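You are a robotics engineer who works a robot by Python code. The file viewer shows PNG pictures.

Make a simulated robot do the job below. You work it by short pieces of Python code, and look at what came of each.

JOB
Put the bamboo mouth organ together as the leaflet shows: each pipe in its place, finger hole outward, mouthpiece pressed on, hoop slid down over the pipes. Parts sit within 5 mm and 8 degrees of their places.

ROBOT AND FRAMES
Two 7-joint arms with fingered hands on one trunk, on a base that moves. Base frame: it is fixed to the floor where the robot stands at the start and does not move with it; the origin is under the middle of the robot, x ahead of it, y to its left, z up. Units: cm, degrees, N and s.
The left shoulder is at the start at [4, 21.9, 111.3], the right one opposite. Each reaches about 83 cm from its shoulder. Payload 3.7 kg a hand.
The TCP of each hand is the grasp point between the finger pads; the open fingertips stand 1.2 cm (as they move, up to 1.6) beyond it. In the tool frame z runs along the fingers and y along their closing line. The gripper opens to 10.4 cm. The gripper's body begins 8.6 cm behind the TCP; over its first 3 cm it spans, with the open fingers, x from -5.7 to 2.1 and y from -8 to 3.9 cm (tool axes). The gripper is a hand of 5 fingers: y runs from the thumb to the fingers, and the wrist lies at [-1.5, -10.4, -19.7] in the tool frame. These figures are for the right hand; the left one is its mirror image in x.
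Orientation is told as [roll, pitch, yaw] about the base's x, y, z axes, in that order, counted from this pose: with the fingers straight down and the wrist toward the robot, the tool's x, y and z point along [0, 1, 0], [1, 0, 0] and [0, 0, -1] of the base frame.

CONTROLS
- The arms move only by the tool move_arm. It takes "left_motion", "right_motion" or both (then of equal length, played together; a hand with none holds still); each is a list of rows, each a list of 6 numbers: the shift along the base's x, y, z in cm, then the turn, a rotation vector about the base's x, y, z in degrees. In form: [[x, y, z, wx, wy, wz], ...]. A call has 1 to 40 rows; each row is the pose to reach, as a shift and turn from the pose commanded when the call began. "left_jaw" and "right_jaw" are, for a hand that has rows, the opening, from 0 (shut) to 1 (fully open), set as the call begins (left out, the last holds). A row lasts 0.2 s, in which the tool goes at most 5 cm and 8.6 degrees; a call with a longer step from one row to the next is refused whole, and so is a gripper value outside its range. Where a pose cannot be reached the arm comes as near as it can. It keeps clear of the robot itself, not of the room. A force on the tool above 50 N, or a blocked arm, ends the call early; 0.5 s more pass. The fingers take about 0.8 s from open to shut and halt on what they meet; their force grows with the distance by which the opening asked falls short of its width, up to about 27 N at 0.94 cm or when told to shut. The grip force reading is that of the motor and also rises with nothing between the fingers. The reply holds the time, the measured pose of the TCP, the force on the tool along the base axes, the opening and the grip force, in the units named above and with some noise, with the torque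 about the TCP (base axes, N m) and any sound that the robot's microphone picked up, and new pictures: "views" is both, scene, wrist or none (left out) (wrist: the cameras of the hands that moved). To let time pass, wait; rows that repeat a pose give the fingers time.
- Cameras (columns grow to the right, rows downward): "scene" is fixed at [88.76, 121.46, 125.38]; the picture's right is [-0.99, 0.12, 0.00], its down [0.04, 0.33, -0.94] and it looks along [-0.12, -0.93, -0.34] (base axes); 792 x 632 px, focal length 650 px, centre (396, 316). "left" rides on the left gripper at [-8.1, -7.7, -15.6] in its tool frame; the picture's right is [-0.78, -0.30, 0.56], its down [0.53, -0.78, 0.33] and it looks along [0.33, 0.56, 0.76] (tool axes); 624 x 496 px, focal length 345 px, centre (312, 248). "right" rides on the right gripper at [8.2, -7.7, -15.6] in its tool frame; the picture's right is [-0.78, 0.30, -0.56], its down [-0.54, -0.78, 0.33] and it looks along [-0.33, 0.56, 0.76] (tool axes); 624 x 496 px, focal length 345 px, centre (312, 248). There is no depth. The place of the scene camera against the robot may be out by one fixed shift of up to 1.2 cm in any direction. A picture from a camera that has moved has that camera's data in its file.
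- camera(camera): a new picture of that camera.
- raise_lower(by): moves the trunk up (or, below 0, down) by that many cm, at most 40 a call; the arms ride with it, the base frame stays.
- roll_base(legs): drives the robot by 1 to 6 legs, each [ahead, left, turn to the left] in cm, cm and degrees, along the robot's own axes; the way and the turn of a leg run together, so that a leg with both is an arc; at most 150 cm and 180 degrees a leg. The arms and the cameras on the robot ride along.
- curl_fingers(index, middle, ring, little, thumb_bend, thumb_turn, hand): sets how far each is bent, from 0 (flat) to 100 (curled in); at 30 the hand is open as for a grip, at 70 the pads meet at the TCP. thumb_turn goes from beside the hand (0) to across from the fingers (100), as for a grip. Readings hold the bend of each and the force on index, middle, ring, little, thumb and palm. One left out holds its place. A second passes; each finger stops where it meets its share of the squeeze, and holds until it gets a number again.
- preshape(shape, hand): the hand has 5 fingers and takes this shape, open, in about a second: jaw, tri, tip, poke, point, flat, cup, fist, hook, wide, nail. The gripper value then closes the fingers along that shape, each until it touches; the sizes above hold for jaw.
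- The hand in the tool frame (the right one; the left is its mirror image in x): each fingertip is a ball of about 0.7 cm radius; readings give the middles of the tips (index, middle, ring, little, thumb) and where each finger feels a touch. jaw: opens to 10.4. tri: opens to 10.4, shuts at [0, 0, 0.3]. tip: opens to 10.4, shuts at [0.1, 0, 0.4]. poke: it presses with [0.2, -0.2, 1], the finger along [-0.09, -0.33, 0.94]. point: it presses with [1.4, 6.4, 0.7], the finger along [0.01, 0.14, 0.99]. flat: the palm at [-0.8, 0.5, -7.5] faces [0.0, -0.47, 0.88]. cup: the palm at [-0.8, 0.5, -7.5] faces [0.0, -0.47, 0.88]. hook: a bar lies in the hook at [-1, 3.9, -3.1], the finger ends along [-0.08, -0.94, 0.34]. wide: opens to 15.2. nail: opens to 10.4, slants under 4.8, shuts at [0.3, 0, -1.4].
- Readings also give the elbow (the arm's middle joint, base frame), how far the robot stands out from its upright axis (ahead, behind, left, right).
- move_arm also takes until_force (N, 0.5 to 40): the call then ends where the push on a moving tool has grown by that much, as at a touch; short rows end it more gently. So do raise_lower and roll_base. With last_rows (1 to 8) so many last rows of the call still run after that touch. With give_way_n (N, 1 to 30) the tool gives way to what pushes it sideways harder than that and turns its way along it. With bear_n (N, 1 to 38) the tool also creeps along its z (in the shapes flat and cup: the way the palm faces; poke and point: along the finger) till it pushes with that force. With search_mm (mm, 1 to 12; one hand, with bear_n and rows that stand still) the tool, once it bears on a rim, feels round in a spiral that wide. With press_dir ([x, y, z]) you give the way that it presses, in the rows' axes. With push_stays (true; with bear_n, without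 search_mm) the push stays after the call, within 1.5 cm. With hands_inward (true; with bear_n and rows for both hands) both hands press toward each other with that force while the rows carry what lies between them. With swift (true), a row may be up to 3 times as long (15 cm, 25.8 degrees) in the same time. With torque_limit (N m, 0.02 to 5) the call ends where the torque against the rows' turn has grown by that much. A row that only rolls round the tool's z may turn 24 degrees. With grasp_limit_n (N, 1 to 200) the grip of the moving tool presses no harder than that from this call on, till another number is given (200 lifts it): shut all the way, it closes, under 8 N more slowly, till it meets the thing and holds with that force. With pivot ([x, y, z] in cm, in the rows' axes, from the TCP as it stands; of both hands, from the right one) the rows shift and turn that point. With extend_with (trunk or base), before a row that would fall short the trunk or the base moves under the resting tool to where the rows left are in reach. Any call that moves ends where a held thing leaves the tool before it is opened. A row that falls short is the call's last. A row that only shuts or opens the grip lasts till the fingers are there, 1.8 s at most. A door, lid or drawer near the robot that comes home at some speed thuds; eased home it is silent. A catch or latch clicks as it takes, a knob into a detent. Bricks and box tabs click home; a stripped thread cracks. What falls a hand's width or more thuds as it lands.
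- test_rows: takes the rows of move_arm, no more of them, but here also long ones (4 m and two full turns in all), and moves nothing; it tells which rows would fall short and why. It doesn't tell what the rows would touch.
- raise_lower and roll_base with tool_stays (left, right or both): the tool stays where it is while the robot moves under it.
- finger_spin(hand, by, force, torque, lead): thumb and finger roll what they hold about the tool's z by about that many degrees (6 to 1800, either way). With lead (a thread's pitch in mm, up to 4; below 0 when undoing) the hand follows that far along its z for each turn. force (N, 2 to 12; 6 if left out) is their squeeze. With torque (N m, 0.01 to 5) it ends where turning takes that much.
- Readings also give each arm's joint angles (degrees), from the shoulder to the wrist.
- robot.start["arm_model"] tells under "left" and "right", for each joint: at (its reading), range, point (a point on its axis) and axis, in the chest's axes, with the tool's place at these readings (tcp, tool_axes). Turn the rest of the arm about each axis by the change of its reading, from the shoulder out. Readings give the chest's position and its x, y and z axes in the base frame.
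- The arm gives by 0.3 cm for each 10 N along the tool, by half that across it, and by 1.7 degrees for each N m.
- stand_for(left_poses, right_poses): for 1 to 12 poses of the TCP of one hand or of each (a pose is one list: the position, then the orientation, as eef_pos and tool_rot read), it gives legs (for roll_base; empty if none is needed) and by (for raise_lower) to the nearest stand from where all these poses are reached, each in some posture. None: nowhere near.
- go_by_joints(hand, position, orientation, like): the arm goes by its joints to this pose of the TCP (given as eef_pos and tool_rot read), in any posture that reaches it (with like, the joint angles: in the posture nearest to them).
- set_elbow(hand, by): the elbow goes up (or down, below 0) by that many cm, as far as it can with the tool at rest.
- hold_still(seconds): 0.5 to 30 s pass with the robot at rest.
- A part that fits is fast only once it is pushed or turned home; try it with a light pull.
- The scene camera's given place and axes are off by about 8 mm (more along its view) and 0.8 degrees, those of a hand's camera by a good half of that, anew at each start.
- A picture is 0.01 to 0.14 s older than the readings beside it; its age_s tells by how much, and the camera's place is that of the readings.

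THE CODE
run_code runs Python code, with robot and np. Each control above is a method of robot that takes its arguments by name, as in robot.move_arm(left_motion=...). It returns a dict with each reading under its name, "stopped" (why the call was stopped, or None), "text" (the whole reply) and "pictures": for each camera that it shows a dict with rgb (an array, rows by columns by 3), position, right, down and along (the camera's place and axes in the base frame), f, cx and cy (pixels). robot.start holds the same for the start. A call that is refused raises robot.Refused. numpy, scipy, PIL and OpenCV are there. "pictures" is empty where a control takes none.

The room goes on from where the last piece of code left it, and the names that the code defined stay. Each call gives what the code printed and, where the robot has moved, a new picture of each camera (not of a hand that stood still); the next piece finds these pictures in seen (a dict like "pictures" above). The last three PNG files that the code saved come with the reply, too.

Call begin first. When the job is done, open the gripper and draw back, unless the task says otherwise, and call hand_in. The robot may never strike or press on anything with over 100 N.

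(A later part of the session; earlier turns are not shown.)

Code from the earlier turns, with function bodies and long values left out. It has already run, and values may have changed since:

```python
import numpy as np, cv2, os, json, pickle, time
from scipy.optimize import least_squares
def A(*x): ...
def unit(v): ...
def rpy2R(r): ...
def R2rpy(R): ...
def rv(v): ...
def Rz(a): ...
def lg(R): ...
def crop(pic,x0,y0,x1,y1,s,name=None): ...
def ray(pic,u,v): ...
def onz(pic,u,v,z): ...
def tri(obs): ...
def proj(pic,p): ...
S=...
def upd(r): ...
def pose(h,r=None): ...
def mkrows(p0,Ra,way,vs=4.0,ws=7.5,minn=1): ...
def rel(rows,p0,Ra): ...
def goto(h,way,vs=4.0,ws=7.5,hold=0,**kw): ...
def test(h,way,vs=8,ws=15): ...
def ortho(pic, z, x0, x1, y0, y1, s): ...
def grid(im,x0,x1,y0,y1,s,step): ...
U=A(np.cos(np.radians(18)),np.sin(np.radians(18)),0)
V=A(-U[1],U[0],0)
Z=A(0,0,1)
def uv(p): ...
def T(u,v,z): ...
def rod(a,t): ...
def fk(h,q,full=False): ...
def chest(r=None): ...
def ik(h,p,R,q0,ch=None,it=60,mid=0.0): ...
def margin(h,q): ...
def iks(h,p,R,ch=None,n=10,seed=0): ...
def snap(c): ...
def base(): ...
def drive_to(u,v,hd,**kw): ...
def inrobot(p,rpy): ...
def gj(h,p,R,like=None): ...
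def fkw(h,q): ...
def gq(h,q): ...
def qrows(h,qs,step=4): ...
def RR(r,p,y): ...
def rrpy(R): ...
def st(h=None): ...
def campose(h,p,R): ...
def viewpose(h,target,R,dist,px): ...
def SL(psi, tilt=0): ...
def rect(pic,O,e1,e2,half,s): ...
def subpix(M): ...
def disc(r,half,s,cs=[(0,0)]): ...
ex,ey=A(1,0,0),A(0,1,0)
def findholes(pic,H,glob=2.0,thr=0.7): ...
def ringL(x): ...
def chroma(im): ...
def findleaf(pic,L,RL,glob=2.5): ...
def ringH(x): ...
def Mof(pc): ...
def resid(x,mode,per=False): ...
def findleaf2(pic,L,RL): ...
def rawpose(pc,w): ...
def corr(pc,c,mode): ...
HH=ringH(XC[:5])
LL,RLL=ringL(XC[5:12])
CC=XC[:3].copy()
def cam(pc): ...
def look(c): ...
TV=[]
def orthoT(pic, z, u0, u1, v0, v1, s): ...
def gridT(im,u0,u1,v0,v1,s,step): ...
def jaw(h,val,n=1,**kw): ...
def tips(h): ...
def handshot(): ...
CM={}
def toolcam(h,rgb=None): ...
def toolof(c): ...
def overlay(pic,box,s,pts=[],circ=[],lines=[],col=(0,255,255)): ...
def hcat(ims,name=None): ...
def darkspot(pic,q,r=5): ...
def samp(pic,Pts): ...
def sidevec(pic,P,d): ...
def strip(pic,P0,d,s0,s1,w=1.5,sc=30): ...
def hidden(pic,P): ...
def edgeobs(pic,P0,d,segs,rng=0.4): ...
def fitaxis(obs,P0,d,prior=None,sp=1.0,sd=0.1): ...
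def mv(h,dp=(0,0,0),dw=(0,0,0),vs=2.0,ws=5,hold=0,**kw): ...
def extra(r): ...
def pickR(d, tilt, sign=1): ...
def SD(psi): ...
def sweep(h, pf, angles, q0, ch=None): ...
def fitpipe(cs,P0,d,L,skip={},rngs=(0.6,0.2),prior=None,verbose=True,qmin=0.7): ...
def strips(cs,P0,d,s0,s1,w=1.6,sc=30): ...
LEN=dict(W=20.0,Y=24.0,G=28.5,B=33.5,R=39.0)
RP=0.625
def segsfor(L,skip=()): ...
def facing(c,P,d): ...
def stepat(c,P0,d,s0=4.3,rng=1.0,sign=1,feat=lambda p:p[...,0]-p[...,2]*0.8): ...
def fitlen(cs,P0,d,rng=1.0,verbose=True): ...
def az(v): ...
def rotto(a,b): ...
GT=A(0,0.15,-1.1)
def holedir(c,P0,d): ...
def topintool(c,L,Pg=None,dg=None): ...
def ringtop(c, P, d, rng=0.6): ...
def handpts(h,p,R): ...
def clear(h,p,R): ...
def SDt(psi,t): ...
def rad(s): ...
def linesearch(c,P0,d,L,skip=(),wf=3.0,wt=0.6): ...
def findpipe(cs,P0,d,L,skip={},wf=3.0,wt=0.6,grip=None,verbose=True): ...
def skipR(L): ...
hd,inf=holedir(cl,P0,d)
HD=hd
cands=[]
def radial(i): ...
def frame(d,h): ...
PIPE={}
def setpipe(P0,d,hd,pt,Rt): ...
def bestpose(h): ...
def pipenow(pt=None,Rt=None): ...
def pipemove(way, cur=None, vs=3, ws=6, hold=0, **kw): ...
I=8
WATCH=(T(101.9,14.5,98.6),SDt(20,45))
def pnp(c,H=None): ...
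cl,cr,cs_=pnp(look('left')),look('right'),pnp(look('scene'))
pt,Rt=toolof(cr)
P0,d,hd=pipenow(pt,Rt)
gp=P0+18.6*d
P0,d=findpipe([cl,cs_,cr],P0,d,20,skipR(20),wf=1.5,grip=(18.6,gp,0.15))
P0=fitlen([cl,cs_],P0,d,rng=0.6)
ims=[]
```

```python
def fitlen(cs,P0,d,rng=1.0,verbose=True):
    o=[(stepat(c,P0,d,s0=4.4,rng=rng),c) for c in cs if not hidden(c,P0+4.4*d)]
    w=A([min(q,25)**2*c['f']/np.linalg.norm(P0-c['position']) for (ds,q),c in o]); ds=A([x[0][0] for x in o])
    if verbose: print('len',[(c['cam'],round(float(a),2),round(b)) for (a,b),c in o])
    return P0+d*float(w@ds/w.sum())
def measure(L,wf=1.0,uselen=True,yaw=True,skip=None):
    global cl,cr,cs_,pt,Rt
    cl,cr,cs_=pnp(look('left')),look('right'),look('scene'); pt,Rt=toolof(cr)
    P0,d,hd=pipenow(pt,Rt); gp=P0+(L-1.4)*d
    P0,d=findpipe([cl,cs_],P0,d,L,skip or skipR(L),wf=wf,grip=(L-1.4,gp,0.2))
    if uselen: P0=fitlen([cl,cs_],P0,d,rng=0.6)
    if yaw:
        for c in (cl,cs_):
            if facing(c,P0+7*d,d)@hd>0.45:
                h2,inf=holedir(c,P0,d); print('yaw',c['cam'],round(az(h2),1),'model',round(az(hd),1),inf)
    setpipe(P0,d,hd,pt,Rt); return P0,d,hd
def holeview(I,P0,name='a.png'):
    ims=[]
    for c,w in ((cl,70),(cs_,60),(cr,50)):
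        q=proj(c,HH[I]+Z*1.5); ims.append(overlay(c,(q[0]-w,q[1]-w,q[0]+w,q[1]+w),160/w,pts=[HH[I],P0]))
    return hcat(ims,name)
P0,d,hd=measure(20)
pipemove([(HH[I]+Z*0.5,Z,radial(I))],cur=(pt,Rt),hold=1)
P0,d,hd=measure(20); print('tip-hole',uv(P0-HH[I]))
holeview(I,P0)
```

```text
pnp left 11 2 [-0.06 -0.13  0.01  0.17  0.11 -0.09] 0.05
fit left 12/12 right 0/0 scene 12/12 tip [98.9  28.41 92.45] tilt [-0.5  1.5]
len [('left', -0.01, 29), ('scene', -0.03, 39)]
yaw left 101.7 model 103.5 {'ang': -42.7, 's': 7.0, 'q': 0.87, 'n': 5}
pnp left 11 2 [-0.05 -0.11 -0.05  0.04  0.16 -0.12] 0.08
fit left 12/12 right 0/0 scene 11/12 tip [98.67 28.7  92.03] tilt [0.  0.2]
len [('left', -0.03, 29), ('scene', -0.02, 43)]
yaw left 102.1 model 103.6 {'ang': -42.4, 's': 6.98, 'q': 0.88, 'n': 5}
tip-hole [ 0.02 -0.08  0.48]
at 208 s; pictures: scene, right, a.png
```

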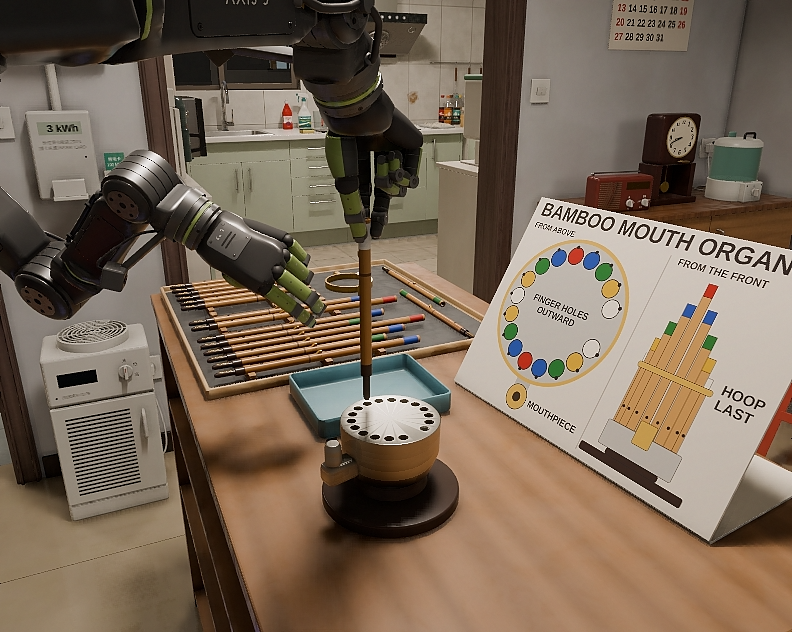

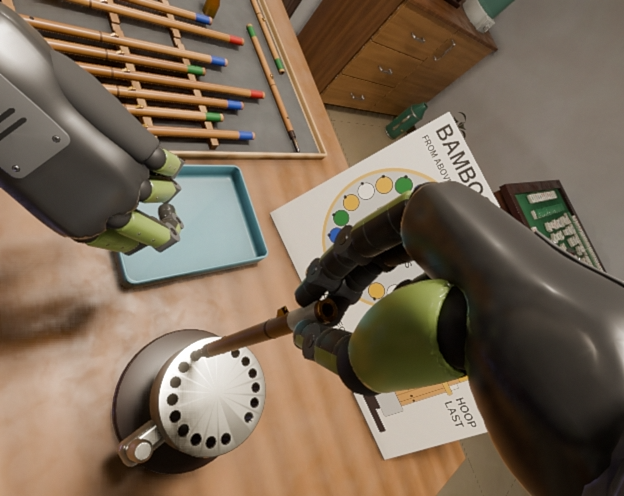

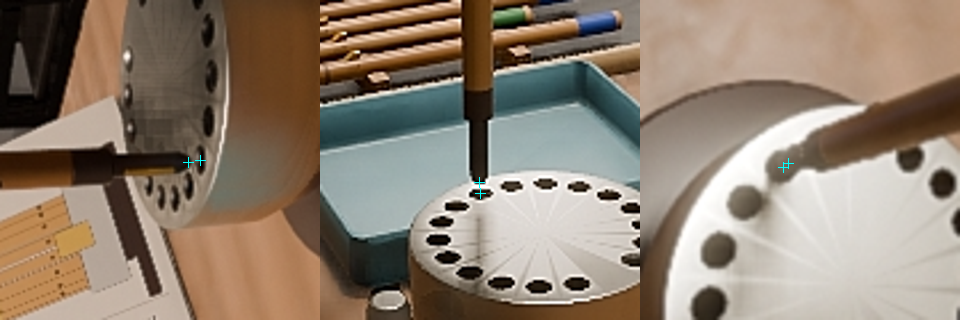

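```python
def F(h='right'):
    r=S['last']; return A(r.get(h+'_mean force',r[h+'_contact_force']))
def mf(h='right',t=0.6):
    r=upd(robot.hold_still(seconds=t)); return A(r[h+'_mean force'])
print('F0',mf())
z0=pose('right')[0][2]
mv('right',(HH[I]-P0)*A(1,1,0)+Z*(-0.4),vs=0.4)
for k in range(6):
    r=mv('right',-Z*0.52,vs=0.3,until_force=3)
    print(k,'down',round(z0-pose('right')[0][2],2),'F',mf(),r['right_finger forces'],extra(r)[:-1])
    if r['stopped']: break
P0,d,hd=measure(20,skip=dict(scene=[(0,3),(17,21)],left=[(0,3),(17,21)])); print('tip-hole',uv(P0-HH[I]))
holeview(I,P0)
```

```text
F0 [ 0.18 -0.05 -0.2 ]
0 down 0.76 F [ 0.13 -0.3   0.23] [8.0, 7.8, 0.0, 0.0, 8.5, 0.0] []
1 down 1.39 F [-0.16 -0.06  0.03] [5.8, 7.0, 0.0, 0.1, 7.8, 0.0] []
2 down 1.84 F [ 0.17 -0.03 -0.01] [8.7, 8.6, 0.1, 0.0, 8.7, 0.0] []
3 down 2.26 F [-0.46 -0.09 -0.11] [8.8, 8.6, 0.0, 0.0, 8.7, 0.0] []
4 down 2.88 F [0.   0.25 0.07] [8.6, 8.4, 0.0, 0.0, 8.6, 0.1] []
5 down 3.39 F [0.09 0.07 0.06] [7.3, 5.9, 0.0, 0.1, 8.2, 0.0] []
pnp left 9 2 [-0.05 -0.08 -0.03  0.06  0.08 -0.03] 0.05
fit left 10/10 right 0/0 scene 10/10 tip [98.59 28.78 88.52] tilt [0.1 0.1]
len [('left', -0.03, 35), ('scene', 0.01, 26)]
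yaw left 101.6 model 103.6 {'ang': -42.9, 's': 7.0, 'q': 0.85, 'n': 5}
tip-hole [-0.06  0.01 -3.01]
at 218 s; pictures: scene, right, a.png
```

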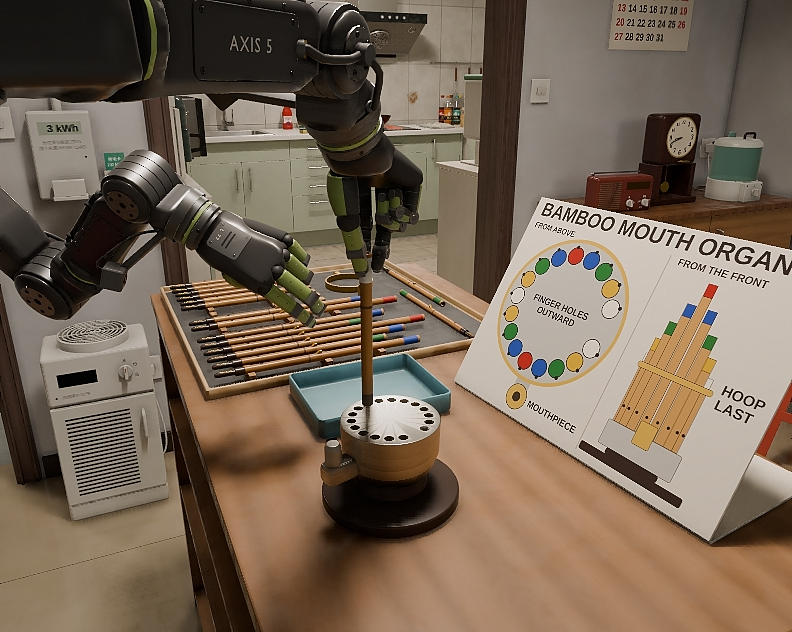

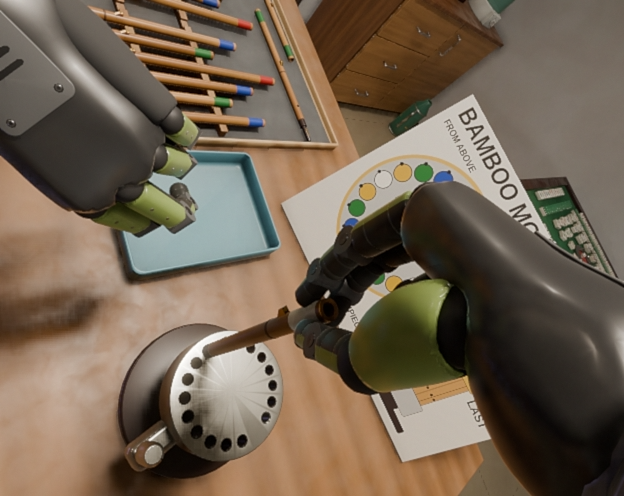

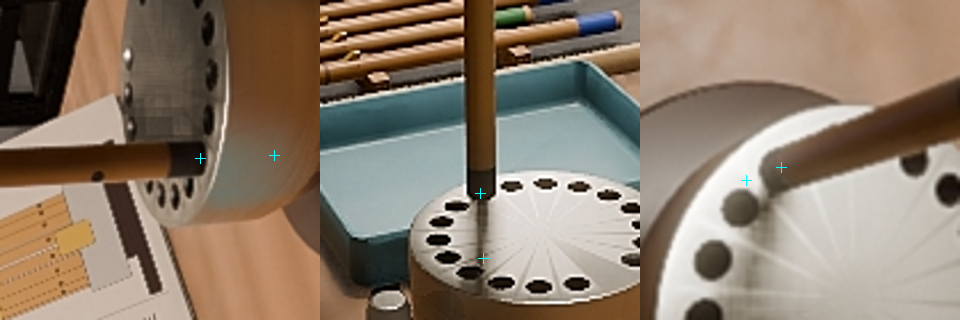

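```python
for k in range(4):
    r=mv('right',-Z*0.15,vs=0.1,until_force=4)
    f=mf(); cl=pnp(look('left')); cs_=look('scene'); Pq=fitlen([cl,cs_],P0,d,rng=0.6)
    print(k,'down',round(z0-pose('right')[0][2],2),'F',f,r['right_finger forces'],extra(r)[:-1],'tipz',round(Pq[2]-CC[2],2))
    if r['stopped'] or f[2]>3.5: break
```

```text
pnp left 9 2 [-0.04 -0.12 -0.01  0.07  0.06 -0.08] 0.06
len [('left', -0.01, 36), ('scene', 0.01, 27)]
0 down 3.55 F [ 0.5  -0.01  2.5 ] [7.3, 6.0, 0.0, 0.0, 8.5, 0.1] [] tipz -3.0
pnp left 9 2 [-0.03 -0.13 -0.    0.07  0.06 -0.08] 0.1
len [('left', -0.01, 35), ('scene', 0.02, 26)]
1 down 3.52 F [ 0.46 -0.17  4.1 ] [7.3, 6.2, 0.1, 0.0, 8.9, 0.0] [] tipz -3.0
at 220 s; pictures: scene
```

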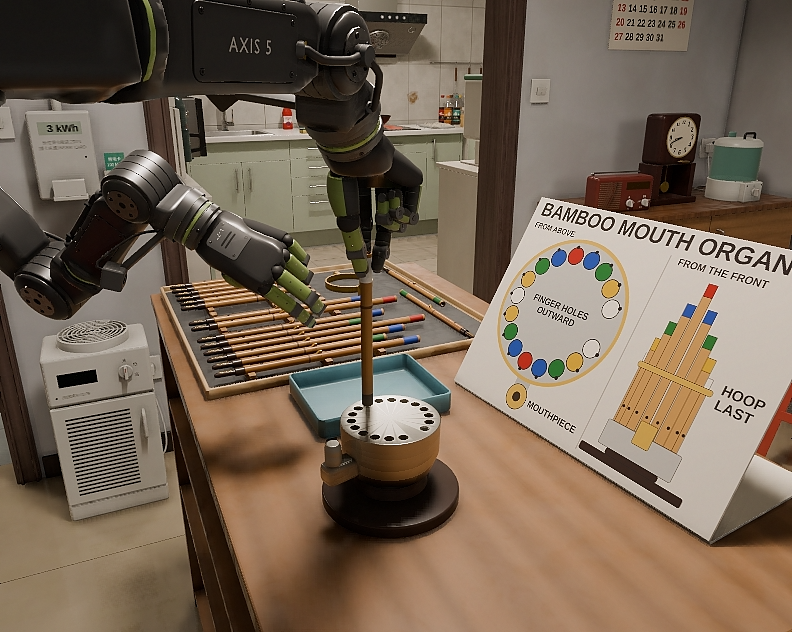

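```python
def tipz():
    global cl,cs_
    cl=look('left'); cs_=look('scene'); return round(fitlen([cs_],P0,d,rng=0.8,verbose=False)[2]-CC[2],2)
for k in range(5):
    r=mv('right',-Z*0.15,vs=0.1,until_force=6); f=mf()
    print(k,'down',round(z0-pose('right')[0][2],2),'F',f,r['right_finger forces'],extra(r)[:-1],'tipz',tipz())
    if r['stopped'] or f[2]>8: break
for k in range(8):
    r=mv('right',Z*0.15,vs=0.1); f=mf(); tz=tipz()
    print(k,'down',round(z0-pose('right')[0][2],2),'F',f,extra(r)[:-1],'tipz',tz)
    if f[2]<-1.8 or tz>-2.85: break
```

```text
0 down 3.55 F [0.07 0.48 6.37] [8.6, 8.3, 0.0, 0.0, 9.9, 0.0] [] tipz -2.98
1 down 3.57 F [0.4  0.11 7.77] [9.4, 10.4, 0.0, 0.1, 10.2, 0.0] [] tipz -2.98
2 down 3.6 F [0.29 0.31 9.65] [8.8, 9.5, 0.1, 0.0, 10.6, 0.1] [] tipz -2.98
0 down 3.59 F [ 0.06 -0.09  7.31] [] tipz -2.98
1 down 3.56 F [0.26 0.09 6.13] [] tipz -2.98
2 down 3.54 F [-0.1  -0.27  4.56] [] tipz -2.99
3 down 3.53 F [-0.02  0.04  0.92] [] tipz -2.99
4 down 3.34 F [ 0.01 -0.1  -0.03] [] tipz -2.88
5 down 3.31 F [-0.01  0.02  0.07] [] tipz -2.79
at 232 s; pictures: scene
```

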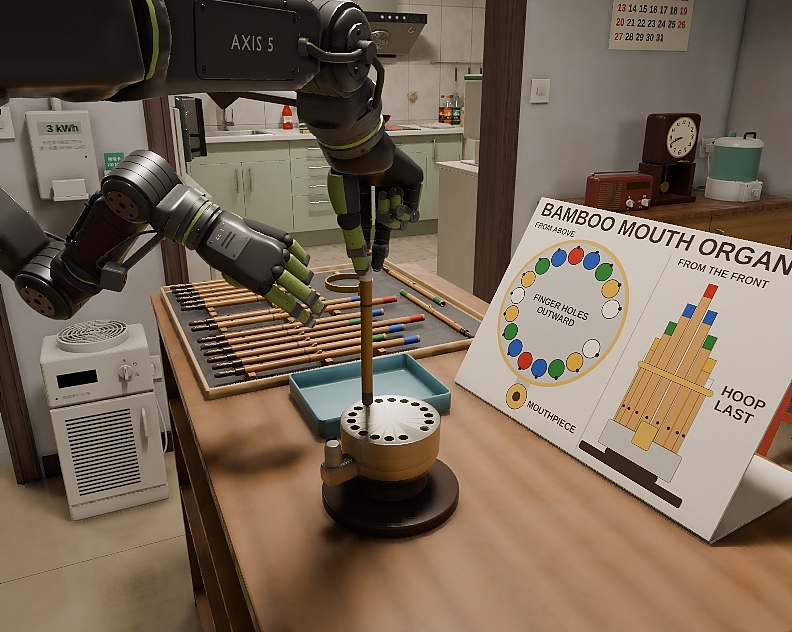

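```python
r=mv('right',-Z*0.27,dw=(0,0,1.2),vs=0.1); print(mf(),tipz())
jaw('right',0.09,n=2); tips('right'); jaw('right',0.22,n=2); tips('right')
mv('right',Z*4,vs=1)
def standing(I,L,cs,verbose=True,skip=()):
    base_=HH[I]; P0=base_-3*Z
    sk={k:[(0,3.2)]+list(skip) for k in ('left','right','scene')}
    P0,d=findpipe(cs,P0,Z,L,sk,wf=0.3,wt=1.2,grip=(3.0,base_,0.05),verbose=verbose)
    P0=fitlen(cs,P0,d,rng=0.8,verbose=verbose); out=[]
    for c in cs:
        if facing(c,P0+7*d,d)@radial(I)>0.45 and not hidden(c,P0+7*d):
            h2,inf=holedir(c,P0,d); out.append((c['cam'],round((az(h2)-az(radial(I))+180)%360-180,1),inf))
    print('pipe',I,'z',round(P0[2]-CC[2]+3,2),'top off',uv(P0+L*d-base_)[:2],'yaw err',out)
    return P0,d
cl,cs_=pnp(look('left')),look('scene'); P0,d=standing(I,20,[cl,cs_])
```

```text
[ 0.09 -0.17  1.07] -2.97
right tri op 0.92 gf 0.0 bend [65.0, 66.0, 97.0, 98.0, 66.0, 100.0] ff [0.0, 0.0, 0.1, 0.1, 0.1, 0.0] 
   tips [[0.96, 1.18, 0.41], [-0.79, 1.27, 0.4], [-2.47, -0.77, -5.98], [-3.66, -0.78, -6.51], [0.0, -1.25, 0.3]]
right tri op 2.33 gf 0.0 bend [62.0, 61.0, 95.0, 96.0, 61.0, 100.0] ff [0.0, 0.0, 0.1, 0.1, 0.0, 0.0] 
   tips [[0.88, 1.8, 0.34], [-0.74, 1.77, 0.36], [-2.54, -0.69, -5.65], [-3.55, -0.76, -6.24], [0.04, -1.87, 0.3]]
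pnp left 9 2 [-0.01 -0.06 -0.02  0.11  0.04 -0.04] 0.07
fit left 13/13 right 0/0 scene 12/13 tip [98.62 28.79 88.52] tilt [ 0.1 -0.1]
len [('left', -0.02, 35), ('scene', 0.02, 25)]
pipe 8 z 0.0 top off [ 0.01 -0.01] yaw err [('left', 6.4, {'ang': -34.4, 's': 7.0, 'q': 0.9, 'n': 5})]
at 237 s; pictures: scene, right
```

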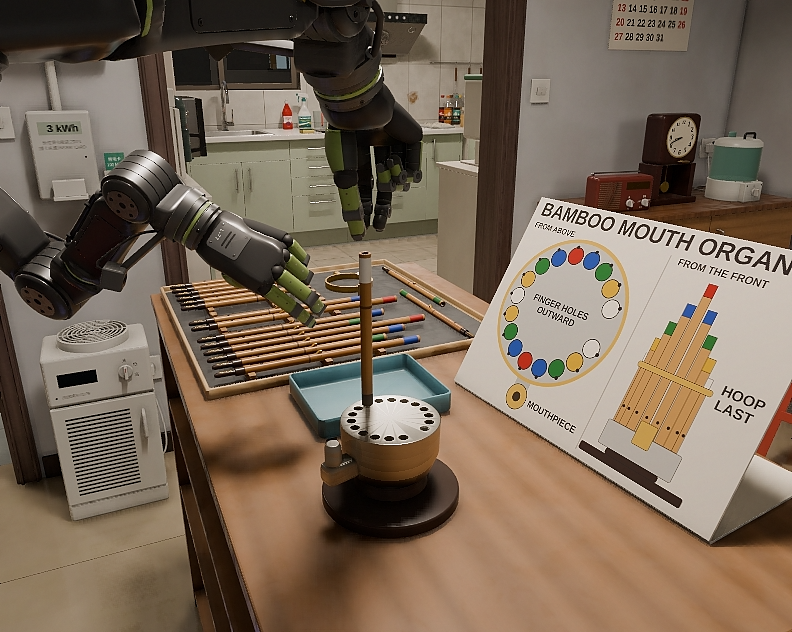

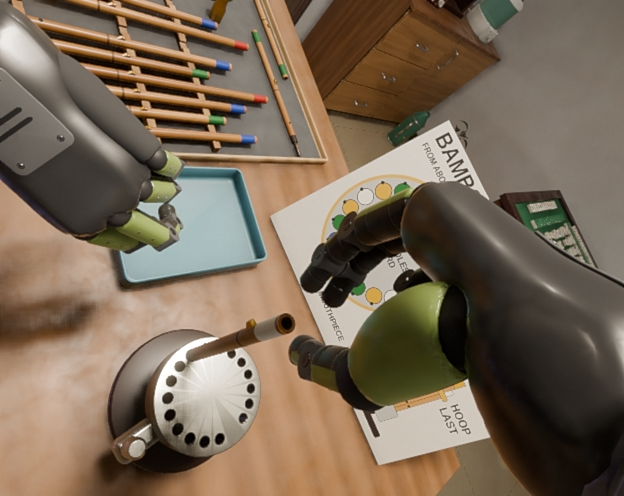

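```python
def yawerr(I,c=None,L=20):
    c=c or look('left'); h2,inf=holedir(c,HH[I]-3*Z,Z); return round((az(h2)-az(radial(I))+180)%360-180,1)
def short(h):
    r=S['last']; t=r[h+'_fingertips']; return 'op %.2f gf %.1f ff %s y %s x %s'%(r[h+'_opening'],r[h+'_grasp_force'],[r[h+'_finger forces'][i] for i in (0,1,4)],[t[i][1] for i in (0,1,4)],[t[i][0] for i in (0,1,4)])
def centre_on_top(top,gt=GT):
    c=look('right'); pt,Rt=toolof(c); tp=Rt.T@(top-pt); tc=toolcam('right',c['rgb']); pp,q=ringtop(tc,tp,A(0,0,1.))
    print('top in tool',tp,'seen',pp,round(q,2)); return (pp if q>0.6 else tp),Rt
top=HH[I]+17*Z
pp,Rt=centre_on_top(top); mv('right',Rt@(pp-GT),vs=1,hold=1)
pp,Rt=centre_on_top(top); print('open',yawerr(I))
jaw('right',0.0,n=3,grasp_limit_n=3); print('shut3',short('right'),yawerr(I))
e=yawerr(I); mv('right',dw=(0,0,-e),ws=3,hold=1); print('turned',short('right'),yawerr(I))
jaw('right',0.2,n=2); print('open',short('right'),yawerr(I))
jaw('right',0.0,n=3,grasp_limit_n=9); print('shut9',short('right'),yawerr(I))
jaw('right',0.2,n=2); print('open',short('right'),yawerr(I))
jaw('right',0.0,n=3,grasp_limit_n=9); print('shut9',short('right'),yawerr(I))
jaw('right',0.0,n=3,grasp_limit_n=2); print('lim2',short('right'),yawerr(I))
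jaw('right',0.2,n=2); print('open',short('right'),yawerr(I))
```

```text
top in tool [0.25 0.01 3.04] seen [ 0.34 -0.08  3.04] 0.93
top in tool [ 0.05  0.24 -1.29] seen [ 0.18  0.13 -1.29] 0.87
open 5.6
shut3 op 0.51 gf 2.8 ff [2.3, 1.5, 2.9] y [1.13, 0.63, -1.07] x [0.92, -0.91, 0.08] 10.4
turned op 0.47 gf 3.0 ff [2.7, 1.7, 2.8] y [1.13, 0.5, -1.02] x [0.92, -0.9, -0.01] 4.8
open op 2.04 gf 0.1 ff [0.0, 0.1, 0.0] y [1.75, 1.72, -1.88] x [0.91, -0.93, -0.02] 5.2
shut9 op 0.51 gf 9.4 ff [4.2, 6.2, 6.9] y [0.48, 1.11, -0.89] x [0.84, -1.06, 0.22] 2.2
open op 1.88 gf 0.1 ff [0.1, 0.1, 0.1] y [1.76, 1.75, -1.81] x [0.82, -0.78, 0.04] 3.4
shut9 op 0.17 gf 8.7 ff [5.6, 6.2, 8.0] y [0.9, 0.9, -0.9] x [0.9, -0.87, -0.02] -3.2
lim2 op 0.32 gf 2.4 ff [3.5, 3.4, 3.4] y [0.94, 0.9, -0.95] x [1.0, -0.87, -0.01] -3.5
open op 2.07 gf 0.1 ff [0.1, 0.1, 0.0] y [1.74, 1.75, -1.82] x [0.94, -0.91, 0.01] 3.0
at 249 s; pictures: scene, right
```

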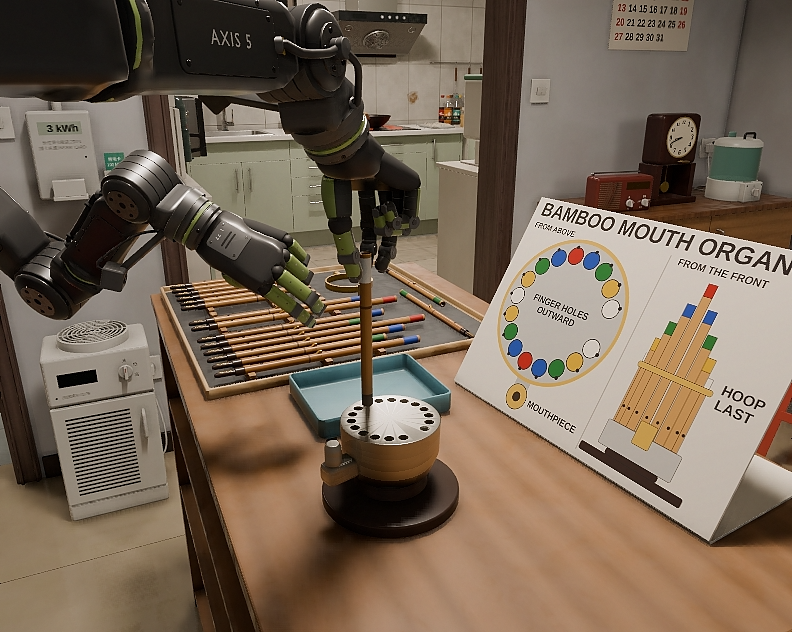

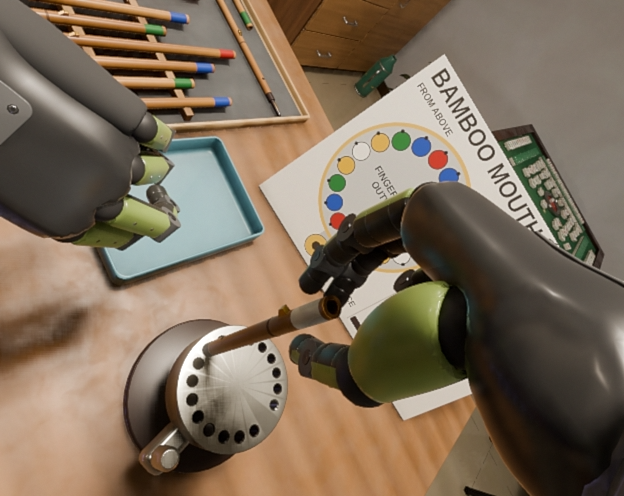

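```python
mv('right',Z*4,vs=1)
upd(robot.preshape(shape='tip',hand='right')); jaw('right',0.22,n=2); tips('right')
GT2=A(0.05,0.0,-1.1)
pp,Rt=centre_on_top(top); mv('right',Rt@(pp-GT2),vs=1,hold=1)
pp,Rt=centre_on_top(top); mv('right',Rt@((pp-GT2)*A(1,1,0)),hold=1); pp,Rt=centre_on_top(top); print('open',yawerr(I))
def short(h):
    r=S['last']; t=r[h+'_fingertips']; ii=(0,1,4) if r[h+'_shape']=='tri' else (0,4)
    return 'op %.2f gf %.1f ff %s %s'%(r[h+'_opening'],r[h+'_grasp_force'],[r[h+'_finger forces'][i] for i in ii],[t[i] for i in ii])
for lim in (3,3,8,8):
    jaw('right',0.0,n=3,grasp_limit_n=lim); e=yawerr(I); print('shut',lim,short('right'),e)
    mv('right',dw=(0,0,-e),ws=3,hold=1); print('  turned',yawerr(I))
    jaw('right',0.2,n=2); print('  open',short('right'),yawerr(I))
```

```text
right tip op 2.18 gf 0.0 bend [60.0, 93.0, 95.0, 96.0, 62.0, 100.0] ff [0.0, 0.1, 0.0, 0.0, 0.0, 0.1] 
   tips [[0.02, 1.87, 0.4], [-0.89, -0.42, -4.76], [-2.43, -0.65, -5.55], [-3.57, -0.79, -6.19], [0.0, -1.96, 0.34]]
top in tool [0.11 0.15 2.9 ] seen [0.21 0.06 2.9 ] 0.88
top in tool [-0.    0.06 -1.22] seen [ 0.19 -0.06 -1.22] 0.82
top in tool [-0.14  0.23 -1.15] seen [-0.04  0.05 -1.15] 0.77
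open 3.1
shut 3 op 0.68 gf 2.4 ff [4.1, 4.0] [[0.16, 1.11, 0.39], [-0.05, -1.3, 0.25]] 6.2
  turned -1.1
  open op 1.90 gf 0.0 ff [0.0, 0.0] [[0.1, 1.78, 0.42], [0.11, -1.97, 0.29]] -0.8
shut 3 op 0.92 gf 3.0 ff [3.2, 2.7] [[0.08, 0.92, 0.36], [0.02, -1.29, 0.29]] 6.6
  turned 9.1
  open op 2.12 gf 0.1 ff [0.0, 0.0] [[0.01, 1.74, 0.41], [0.01, -1.84, 0.3]] 7.6
shut 8 op 0.95 gf 8.4 ff [7.1, 7.0] [[0.14, 0.84, 0.38], [-0.06, -1.3, 0.37]] 11.6
  turned -0.6
  open op 2.10 gf 0.1 ff [0.0, 0.0] [[-0.01, 1.73, 0.46], [0.0, -1.93, 0.28]] -0.4
shut 8 op 0.92 gf 7.4 ff [7.0, 6.7] [[0.04, 1.02, 0.38], [-0.03, -1.27, 0.3]] -1.0
  turned -0.5
  open op 1.80 gf 0.2 ff [0.0, 0.0] [[0.0, 1.74, 0.41], [0.05, -1.86, 0.34]] 3.4
at 272 s; pictures: scene, right
```

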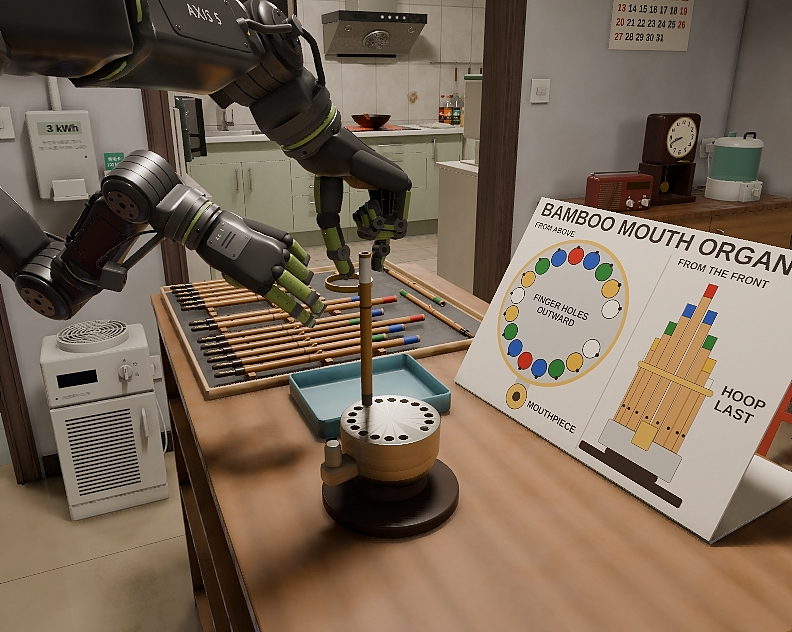

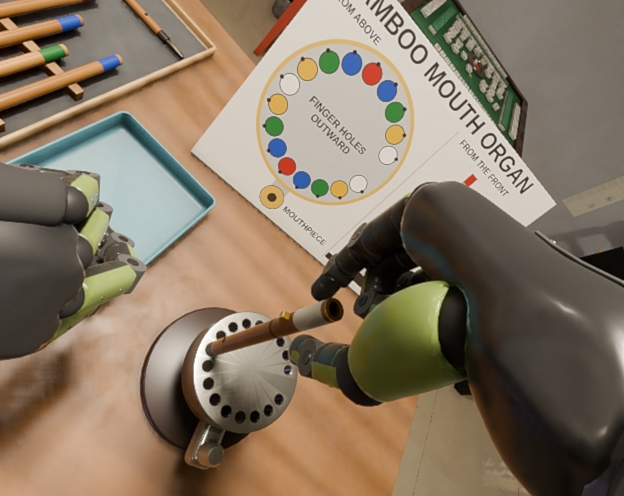

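```python
mv('right',Z*5,vs=1)
ORDER='W Y G B R B G Y W Y G B R B G Y W'.split()
PLACED={8}
nL=RLL[:,2]*np.sign(RLL[:,2]@U); eL1=RLL[:,0]; eL2=RLL[:,1]; OL=LL.mean(0)
s_=look('scene')
def onplane(c,u,v,O,n): o,d=ray(c,u,v); return o+d*((O-o)@n)/(d@n)
print([np.round([(p-OL)@eL1,(p-OL)@eL2,*uv(p)],1) for p in [onplane(s_,u,v,OL,nL) for u,v in [(541,197),(455,382),(711,545)]]])
def obst(X,r,full=False,skip=()):
    # least clearance of spheres to the scene
    X=np.atleast_2d(X); u=X@U; v=X@V; z=X[:,2]; out={}
    def box(lo,hi,P):
        dd=np.maximum(np.maximum(A(lo)-P,P-A(hi)),0); return np.linalg.norm(dd,axis=1)-r
    Pq=np.c_[u,v,z]
    out['table']=box((52,-53,0),(113.5,65,82.3),Pq).min()
    out['tray']=box((59,-51,80),(112.5,2.5,85.4),Pq).min()
    out['blue']=box((84,3,80),(108,23,85),Pq).min()
    out['mp']=box((70,-32,80),(79,-24,88.5),Pq).min()
    out['leaf']=box((-12.5,-16,-16),(32,17,0.3),np.c_[(X-OL)@eL1,(X-OL)@eL2,(X-OL)@nL]).min()
    rr=np.linalg.norm(X[:,:2]-CC[:2],axis=1)
    out['chest']=min((np.hypot(np.maximum(rr-5.3,0),np.maximum(z-91.6,0))-r).min(),(np.hypot(np.maximum(rr-7.6,0),np.maximum(z-84,0))-r).min())
    sb=CC+7.3*(Rz(31.7)@ex); out['stub']=(np.hypot(np.maximum(np.linalg.norm(X[:,:2]-sb[:2],axis=1)-1.6,0),np.maximum(z-MPTOP,0))-r).min()
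    ps=[i for i in (range(17) if full else PLACED) if i not in skip]
    out['pipes']=min([(np.hypot(np.maximum(np.linalg.norm(X[:,:2]-HH[i,:2],axis=1)-RP,0),np.maximum(z-(CC[2]+LEN[ORDER[i]]-3),0))-r).min() for i in ps]+[99])
    k=min(out,key=out.get); return float(out[k]),k
MPTOP=91.5
def armpts(h,q,ch=None):
    c,Rc=ch or chest(); p,R,ax,pt_=fk(h,q,True); el=c+Rc@pt_[3]; wr=c+Rc@pt_[5]; sh=c+Rc@pt_[1]
    X=np.r_[[el+(wr-el)*t for t in np.linspace(0,1,7)],[sh+(el-sh)*t for t in (0.4,0.7)]]; return X,np.full(len(X),5.0)
def searchview(h,idx,ch,n=4000,seed=0,q0=None,dist=(17,28),zr=(97,118),maxang=50):
    rg=np.random.default_rng(seed); out=[]; mid=unit(sum(radial(i) for i in idx)); t,Mc=CM[h]
    for k in range(n):
        a=rg.uniform(-30,30); cp=CC+(Rz(a)@mid)*rg.uniform(*dist); cp[2]=rg.uniform(*zr)
        tg=CC+4*mid+4*Z
        if min(unit((cp-HH[i])*A(1,1,0))@radial(i) for i in idx)<np.cos(np.radians(maxang)): continue
        px=A(rg.uniform(60,564),rg.uniform(50,446)); dc=unit(Mc@A((px[0]-312)/345.3,(px[1]-248)/345.3,1)); w=unit(tg-cp)
        R=rv(w*rg.uniform(0,360))@rv(rotto(dc,w)); p=cp-R@t
        M=R@Mc; c=dict(position=cp,right=M[:,0],down=M[:,1],along=M[:,2],f=345.3,cx=312,cy=248,rgb=cl['rgb'],cam=h)
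        if any(hidden(c,HH[i]+Z*s) for i in idx for s in (0,4,8)): continue
        cl_,k_=obst(*handpts(h,p,R),full=True)
        if cl_<3: continue
        wr=p+R@A(1.5 if h=='left' else -1.5,-10.4,-19.7); sh=ch[0]+ch[1]@A(3.9,21.8 if h=='left' else -22,0)
        if np.linalg.norm(wr-sh)>60: continue
        q,e,an=ik(h,p,R,q0,ch,mid=0.4,it=40)
        if e>0.2 or an>1 or margin(h,q)<6: continue
        ca,_=obst(*armpts(h,q,ch),full=True)
        if ca<4: continue
        out.append(dict(p=p,R=R,q=q,cp=cp,dist=np.linalg.norm(cp-tg),cl=cl_,m=margin(h,q),px=px))
    return out
def chat(u,v,hd=180,z=122.8): return T(u,v,z),Rz(18+hd)
t0=time.time()
for bu,bv,hd in [(151.5,5.3,180),(145,8,180),(145,18,180),(145,10,160)]:
    o=searchview('left',[10,11,12,13],chat(bu,bv,hd),n=2500,q0=[80,10,-70,40,60,-70,0]); o.sort(key=lambda x:-x['m'])
    print(bu,bv,hd,len(o),time.time()-t0)
    for x in o[:4]: print('   cam',uv(x['cp']).round(),'tcp',uv(x['p']).round(),rrpy(x['R']).round(),x['q'].round(),round(x['cl'],1),round(x['m']),x['px'].round())
```

```text
[array([-11.9,  14.7,  62.9,   9.9, 108.6]), array([-11.3, -15.4,  77.7,  12.1,  82.5]), array([ 30.6, -15.4,  73. ,  53.7,  82.4])]
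151.5 5.3 180 0 0.8645381927490234
145 8 180 3 1.788111686706543
   cam [ 80.  16. 112.] tcp [93. 16. 98.] [12. 51. 65.] [ 82.  -6. -81.  36.  93. -95.  98.] 9.9 17 [534. 391.]
   cam [ 84.  21. 117.] tcp [88. 21. 98.] [-27.  36.  -0.] [ 78.  -8. -71.  36.  80. -75.  56.] 8.8 15 [486. 341.]
   cam [ 80.  14. 118.] tcp [ 95.  17. 106.] [27. 68. 75.] [  87.   -4.  -79.   32.  112. -103.   94.] 9.6 12 [485. 218.]
145 18 180 10 2.7785873413085938
   cam [ 84.  21. 117.] tcp [88. 21. 98.] [-27.  36.  -0.] [ 76.  10. -70.  55.  82. -78.  57.] 8.8 33 [486. 341.]
   cam [ 82.  22. 108.] tcp [95. 21. 93.] [ 4. 55. 46.] [ 75.   5. -81.  49.  92. -90.  85.] 4.6 25 [508. 374.]
   cam [ 84.  21. 117.] tcp [92. 17. 99.] [-13.  49.   1.] [ 84.   7. -82.  45.  96. -93.  48.] 10.1 22 [523. 219.]
   cam [ 80.  16. 112.] tcp [93. 16. 98.] [12. 51. 65.] [ 83.  12. -86.  54.  99. -94.  98.] 9.9 21 [534. 391.]
145 10 160 27 4.309838771820068
   cam [ 82.  21. 116.] tcp [84. 24. 97.] [-41.  25. -25.] [ 67.  21. -55.  53.  83. -70.  37.] 7.1 44 [476. 375.]
   cam [ 81.  19. 111.] tcp [88. 24. 94.] [-51.  44. -17.] [ 59.  24. -53.  59.  87. -72.  57.] 5.5 43 [445. 362.]
   cam [ 83.  18. 116.] tcp [83. 25. 98.] [-48.  12. -35.] [ 63.  18. -44.  47.  87. -66.  15.] 5.9 41 [477. 389.]
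   cam [ 84.  21. 117.] tcp [88. 21. 98.] [-27.  36.  -0.] [ 71.  31. -68.  75.  79. -76.  75.] 8.8 39 [486. 341.]
at 274 s; pictures: scene, right
```

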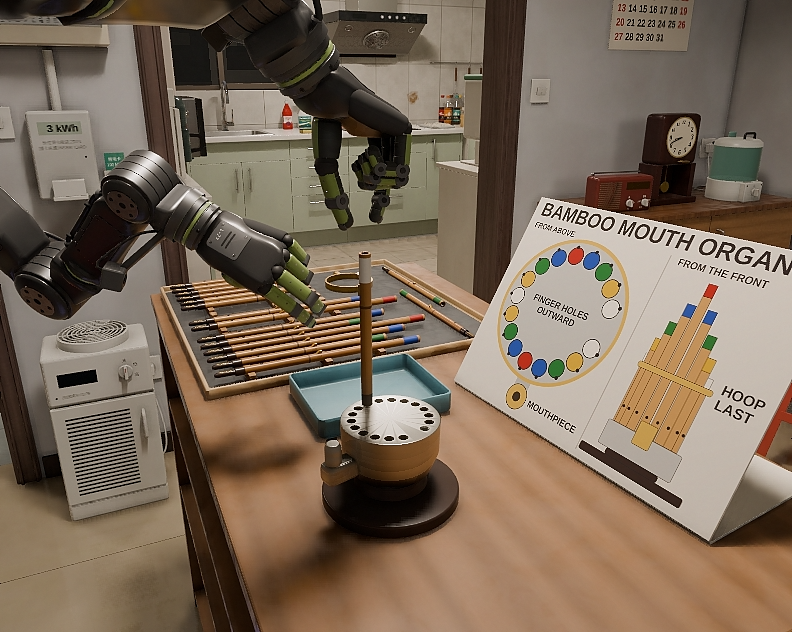

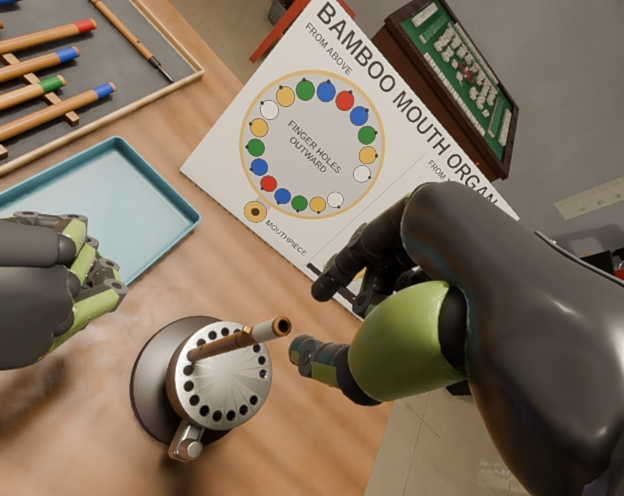

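```python
c=TV[4]
for z in (10,20,30): print(z,[uv(onz(c,u,v,z)).round(1) for u,v in [(497,155),(510,100),(556,220),(583,5)]])
print('edge',[uv(onz(c,u,v,82.3)).round(1) for u,v in [(352,3),(500,158),(622,290)]])
goto('right',(T(104,48,124),RR(0,0,20)))
goto('left',(T(103,0,104),SDt(0,60))); st()
r=drive_to(146,9,180,until_force=15)
```

```text
10 [array([132.3,  24.9,  10. ]), array([145.5,  39.1,  10. ]), array([131.7,  -1.4,  10. ]), array([177.1,  52.7,  10. ])]
20 [array([129.9,  18.6,  20. ]), array([141.7,  31.4,  20. ]), array([129.3,  -5.1,  20. ]), array([170.2,  43.6,  20. ])]
30 [array([127.5,  12.3,  30. ]), array([138. ,  23.6,  30. ]), array([127. ,  -8.8,  30. ]), array([163.3,  34.5,  30. ])]
edge [array([115.1,  12.5,  82.3]), array([114.9, -21.2,  82.3]), array([114.7, -33.9,  82.3])]
OFF by 0.52 0.4 ["right joints allow a turn about the tool's z of: [140.0, -70.0]"]
left uv [103.    -0.04 104.13] rpy [ 30.1   0.  -90.2] F [-0.6  0.  -0.1] op 3.97 q [ 47  26 -36 114  58 -82 -42] elb [125. -30. 104.]
right uv [103.52  47.93 123.92] rpy [ 0.1 -0.1 19.7] F [ 0.   0.4 -0.6] op 1.79 q [126  73 -96  85 102 -82  -5] elb [138.  57. 129.]
base uv [145.51   8.76] head-18 -179.5 chest [145.41   9.02 123.07] -179.63 out [52.8, 29.0, 42.0, 57.9] trunk [-46.8, 0.4]
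at 279 s; pictures: scene, right, left
```

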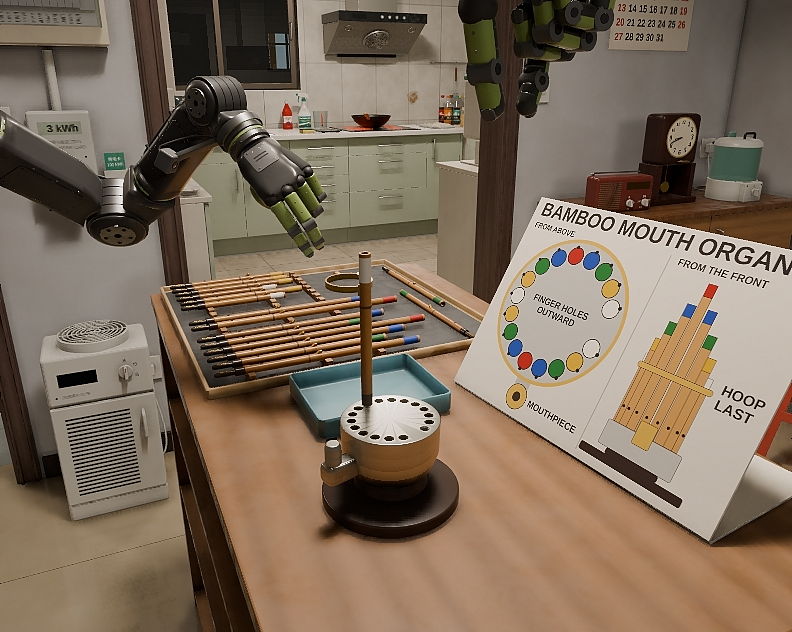

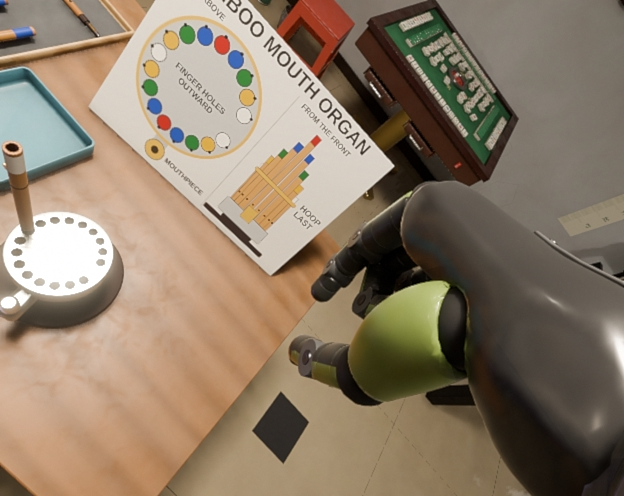

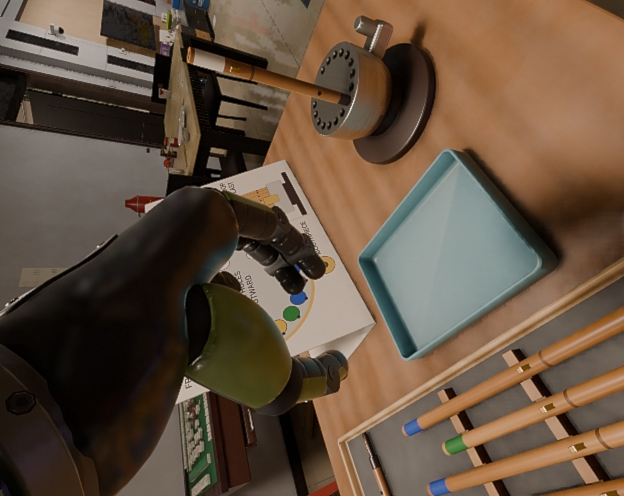

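```python
def go(h,way,vs=4.0,ws=7.5,cl=1.5,skip=(),extra_pts=None,dry=False,cur=None,**kw):
    if isinstance(way,tuple): way=[way]
    p0,Ra=cur or pose(h); rows=mkrows(p0,Ra,way,vs,ws); fine=mkrows(p0,Ra,way,1.5,5)
    c0=obst(*handpts(h,p0,Ra),skip=skip)[0]
    for p,R in fine:
        c_,k=obst(*handpts(h,p,R),skip=skip)
        if c_<min(cl,c0-0.05): raise RuntimeError('hand near %s %.1f at %s'%(k,c_,uv(p)))
        if extra_pts is not None:
            c_,k=obst(p+extra_pts@R.T,np.full(len(extra_pts),0.7),skip=skip)
            if c_<cl: raise RuntimeError('load near %s %.1f at %s'%(k,c_,uv(p)))
    q=A(S['last'][h+'_joint angles'])
    for p,R in rows:
        q,e,an=ik(h,p,R,q,it=8); c_,k=obst(*armpts(h,q))
        if c_<1: raise RuntimeError('arm near %s %.1f at %s'%(k,c_,uv(p)))
    if len(rows)<=40 and max(np.linalg.norm(lg(R@Ra.T)) for p,R in rows)<170:
        t=robot.test_rows(**{h+'_motion':rel(rows,p0,Ra)})['text']
    else: t=test(h,way)
    if not t.startswith('every'): raise RuntimeError(t[:500])
    if dry: return
    if cur is not None:
        r=upd(robot.move_arm(**{h+'_motion':rel(rows,p0,Ra)},**kw))
        if r['stopped']: print('STOPPED',r['stopped'])
    else: r=goto(h,way,vs,ws,**kw)
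    if r['stopped']: raise RuntimeError(r['stopped'])
    return r
import inspect as _i
src_obst=None
_obst=obst
def obst(X,r,full=False,skip=()):
    c_,k=_obst(X,r,full,skip); X=np.atleast_2d(X); Pq=np.c_[X@U,X@V,X[:,2]]
    t=float((np.linalg.norm(np.maximum(np.maximum(A(52,-53,0)-Pq,Pq-A(115.3,65,82.3)),0),axis=1)-r).min())
    return (t,'table') if t<c_ else (c_,k)
jaw('left',0.16)
YV=[]
def yshot(I):
    c=pnp(look('left')); h2,inf=holedir(c,HH[I]-3*Z,Z); YV.append(c); print('  cam',uv(c['position']).round(),'yaw err',round((az(h2)-az(radial(I))+180)%360-180,1),inf); st('left')
for way in [[(T(100,16,99),SDt(15,45))],[(T(93,19,101),RR(0,0,-45))],[(T(91,20,99),RR(-10,15,-15))],[(T(88,21,99),RR(-27,36,0))]]:
    try: go('left',way); yshot(8)
    except RuntimeError as e: print(e)
hcat([s for c in YV for s in strips([c],HH[8]-3*Z,Z,2,21,1.8,30)],'a.png')
```

```text
pnp left 7 0 [ 0.03 -0.04  0.03  0.08  0.09 -0.1 ] 0.14
  cam [119.  13. 105.] yaw err 4.2 {'ang': -33.8, 's': 7.0, 'q': 0.93, 'n': 5}
left uv [99.98 15.95 99.  ] rpy [ 44.8   0.  -74.6] F [ 0.6 -0.3 -0.6] op 1.72 q [ 40   7 -60 116   7 -82 -19] elb [121. -16.  99.]
pnp left 14 3 [ 0.02 -0.03 -0.   -0.05  0.06 -0.07] 0.04
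  cam [105.  19. 117.] yaw err 1.8 {'ang': -16.1, 's': 6.97, 'q': 0.88, 'n': 5}
left uv [ 92.98  19.05 100.88] rpy [  0.2  -0.3 -45.2] F [-0.1  0.1 -0.3] op 1.72 q [ 58  -1 -48  83  38 -84  12] elb [114. -11. 107.]
pnp left 9 7 [-0.   -0.07  0.04  0.09 -0.11 -0.07] 0.09
  cam [ 95.  24. 118.] yaw err -6.1 {'ang': 44.8, 's': 6.99, 'q': 0.62, 'n': 5}
left uv [91.   20.06 99.09] rpy [ -9.6  15.1 -14.8] F [-0.3 -0.2 -0.2] op 1.72 q [ 71  -4 -61  63  49 -84  46] elb [112.  -9. 113.]
pnp left 15 5 [-0.05  0.01 -0.03 -0.12  0.03 -0.05] 0.07
  cam [ 84.  21. 118.] yaw err -103.2 {'ang': -27.2, 's': 7.74, 'q': 0.39, 'n': 5}
left uv [88.12 20.98 99.02] rpy [-27.4  36.1  -0.3] F [-0.8 -0.7 -0.1] op 1.72 q [ 80 -11 -66  29  78 -77  51] elb [111.  -6. 118.]
at 287 s; pictures: scene, left, a.png
```

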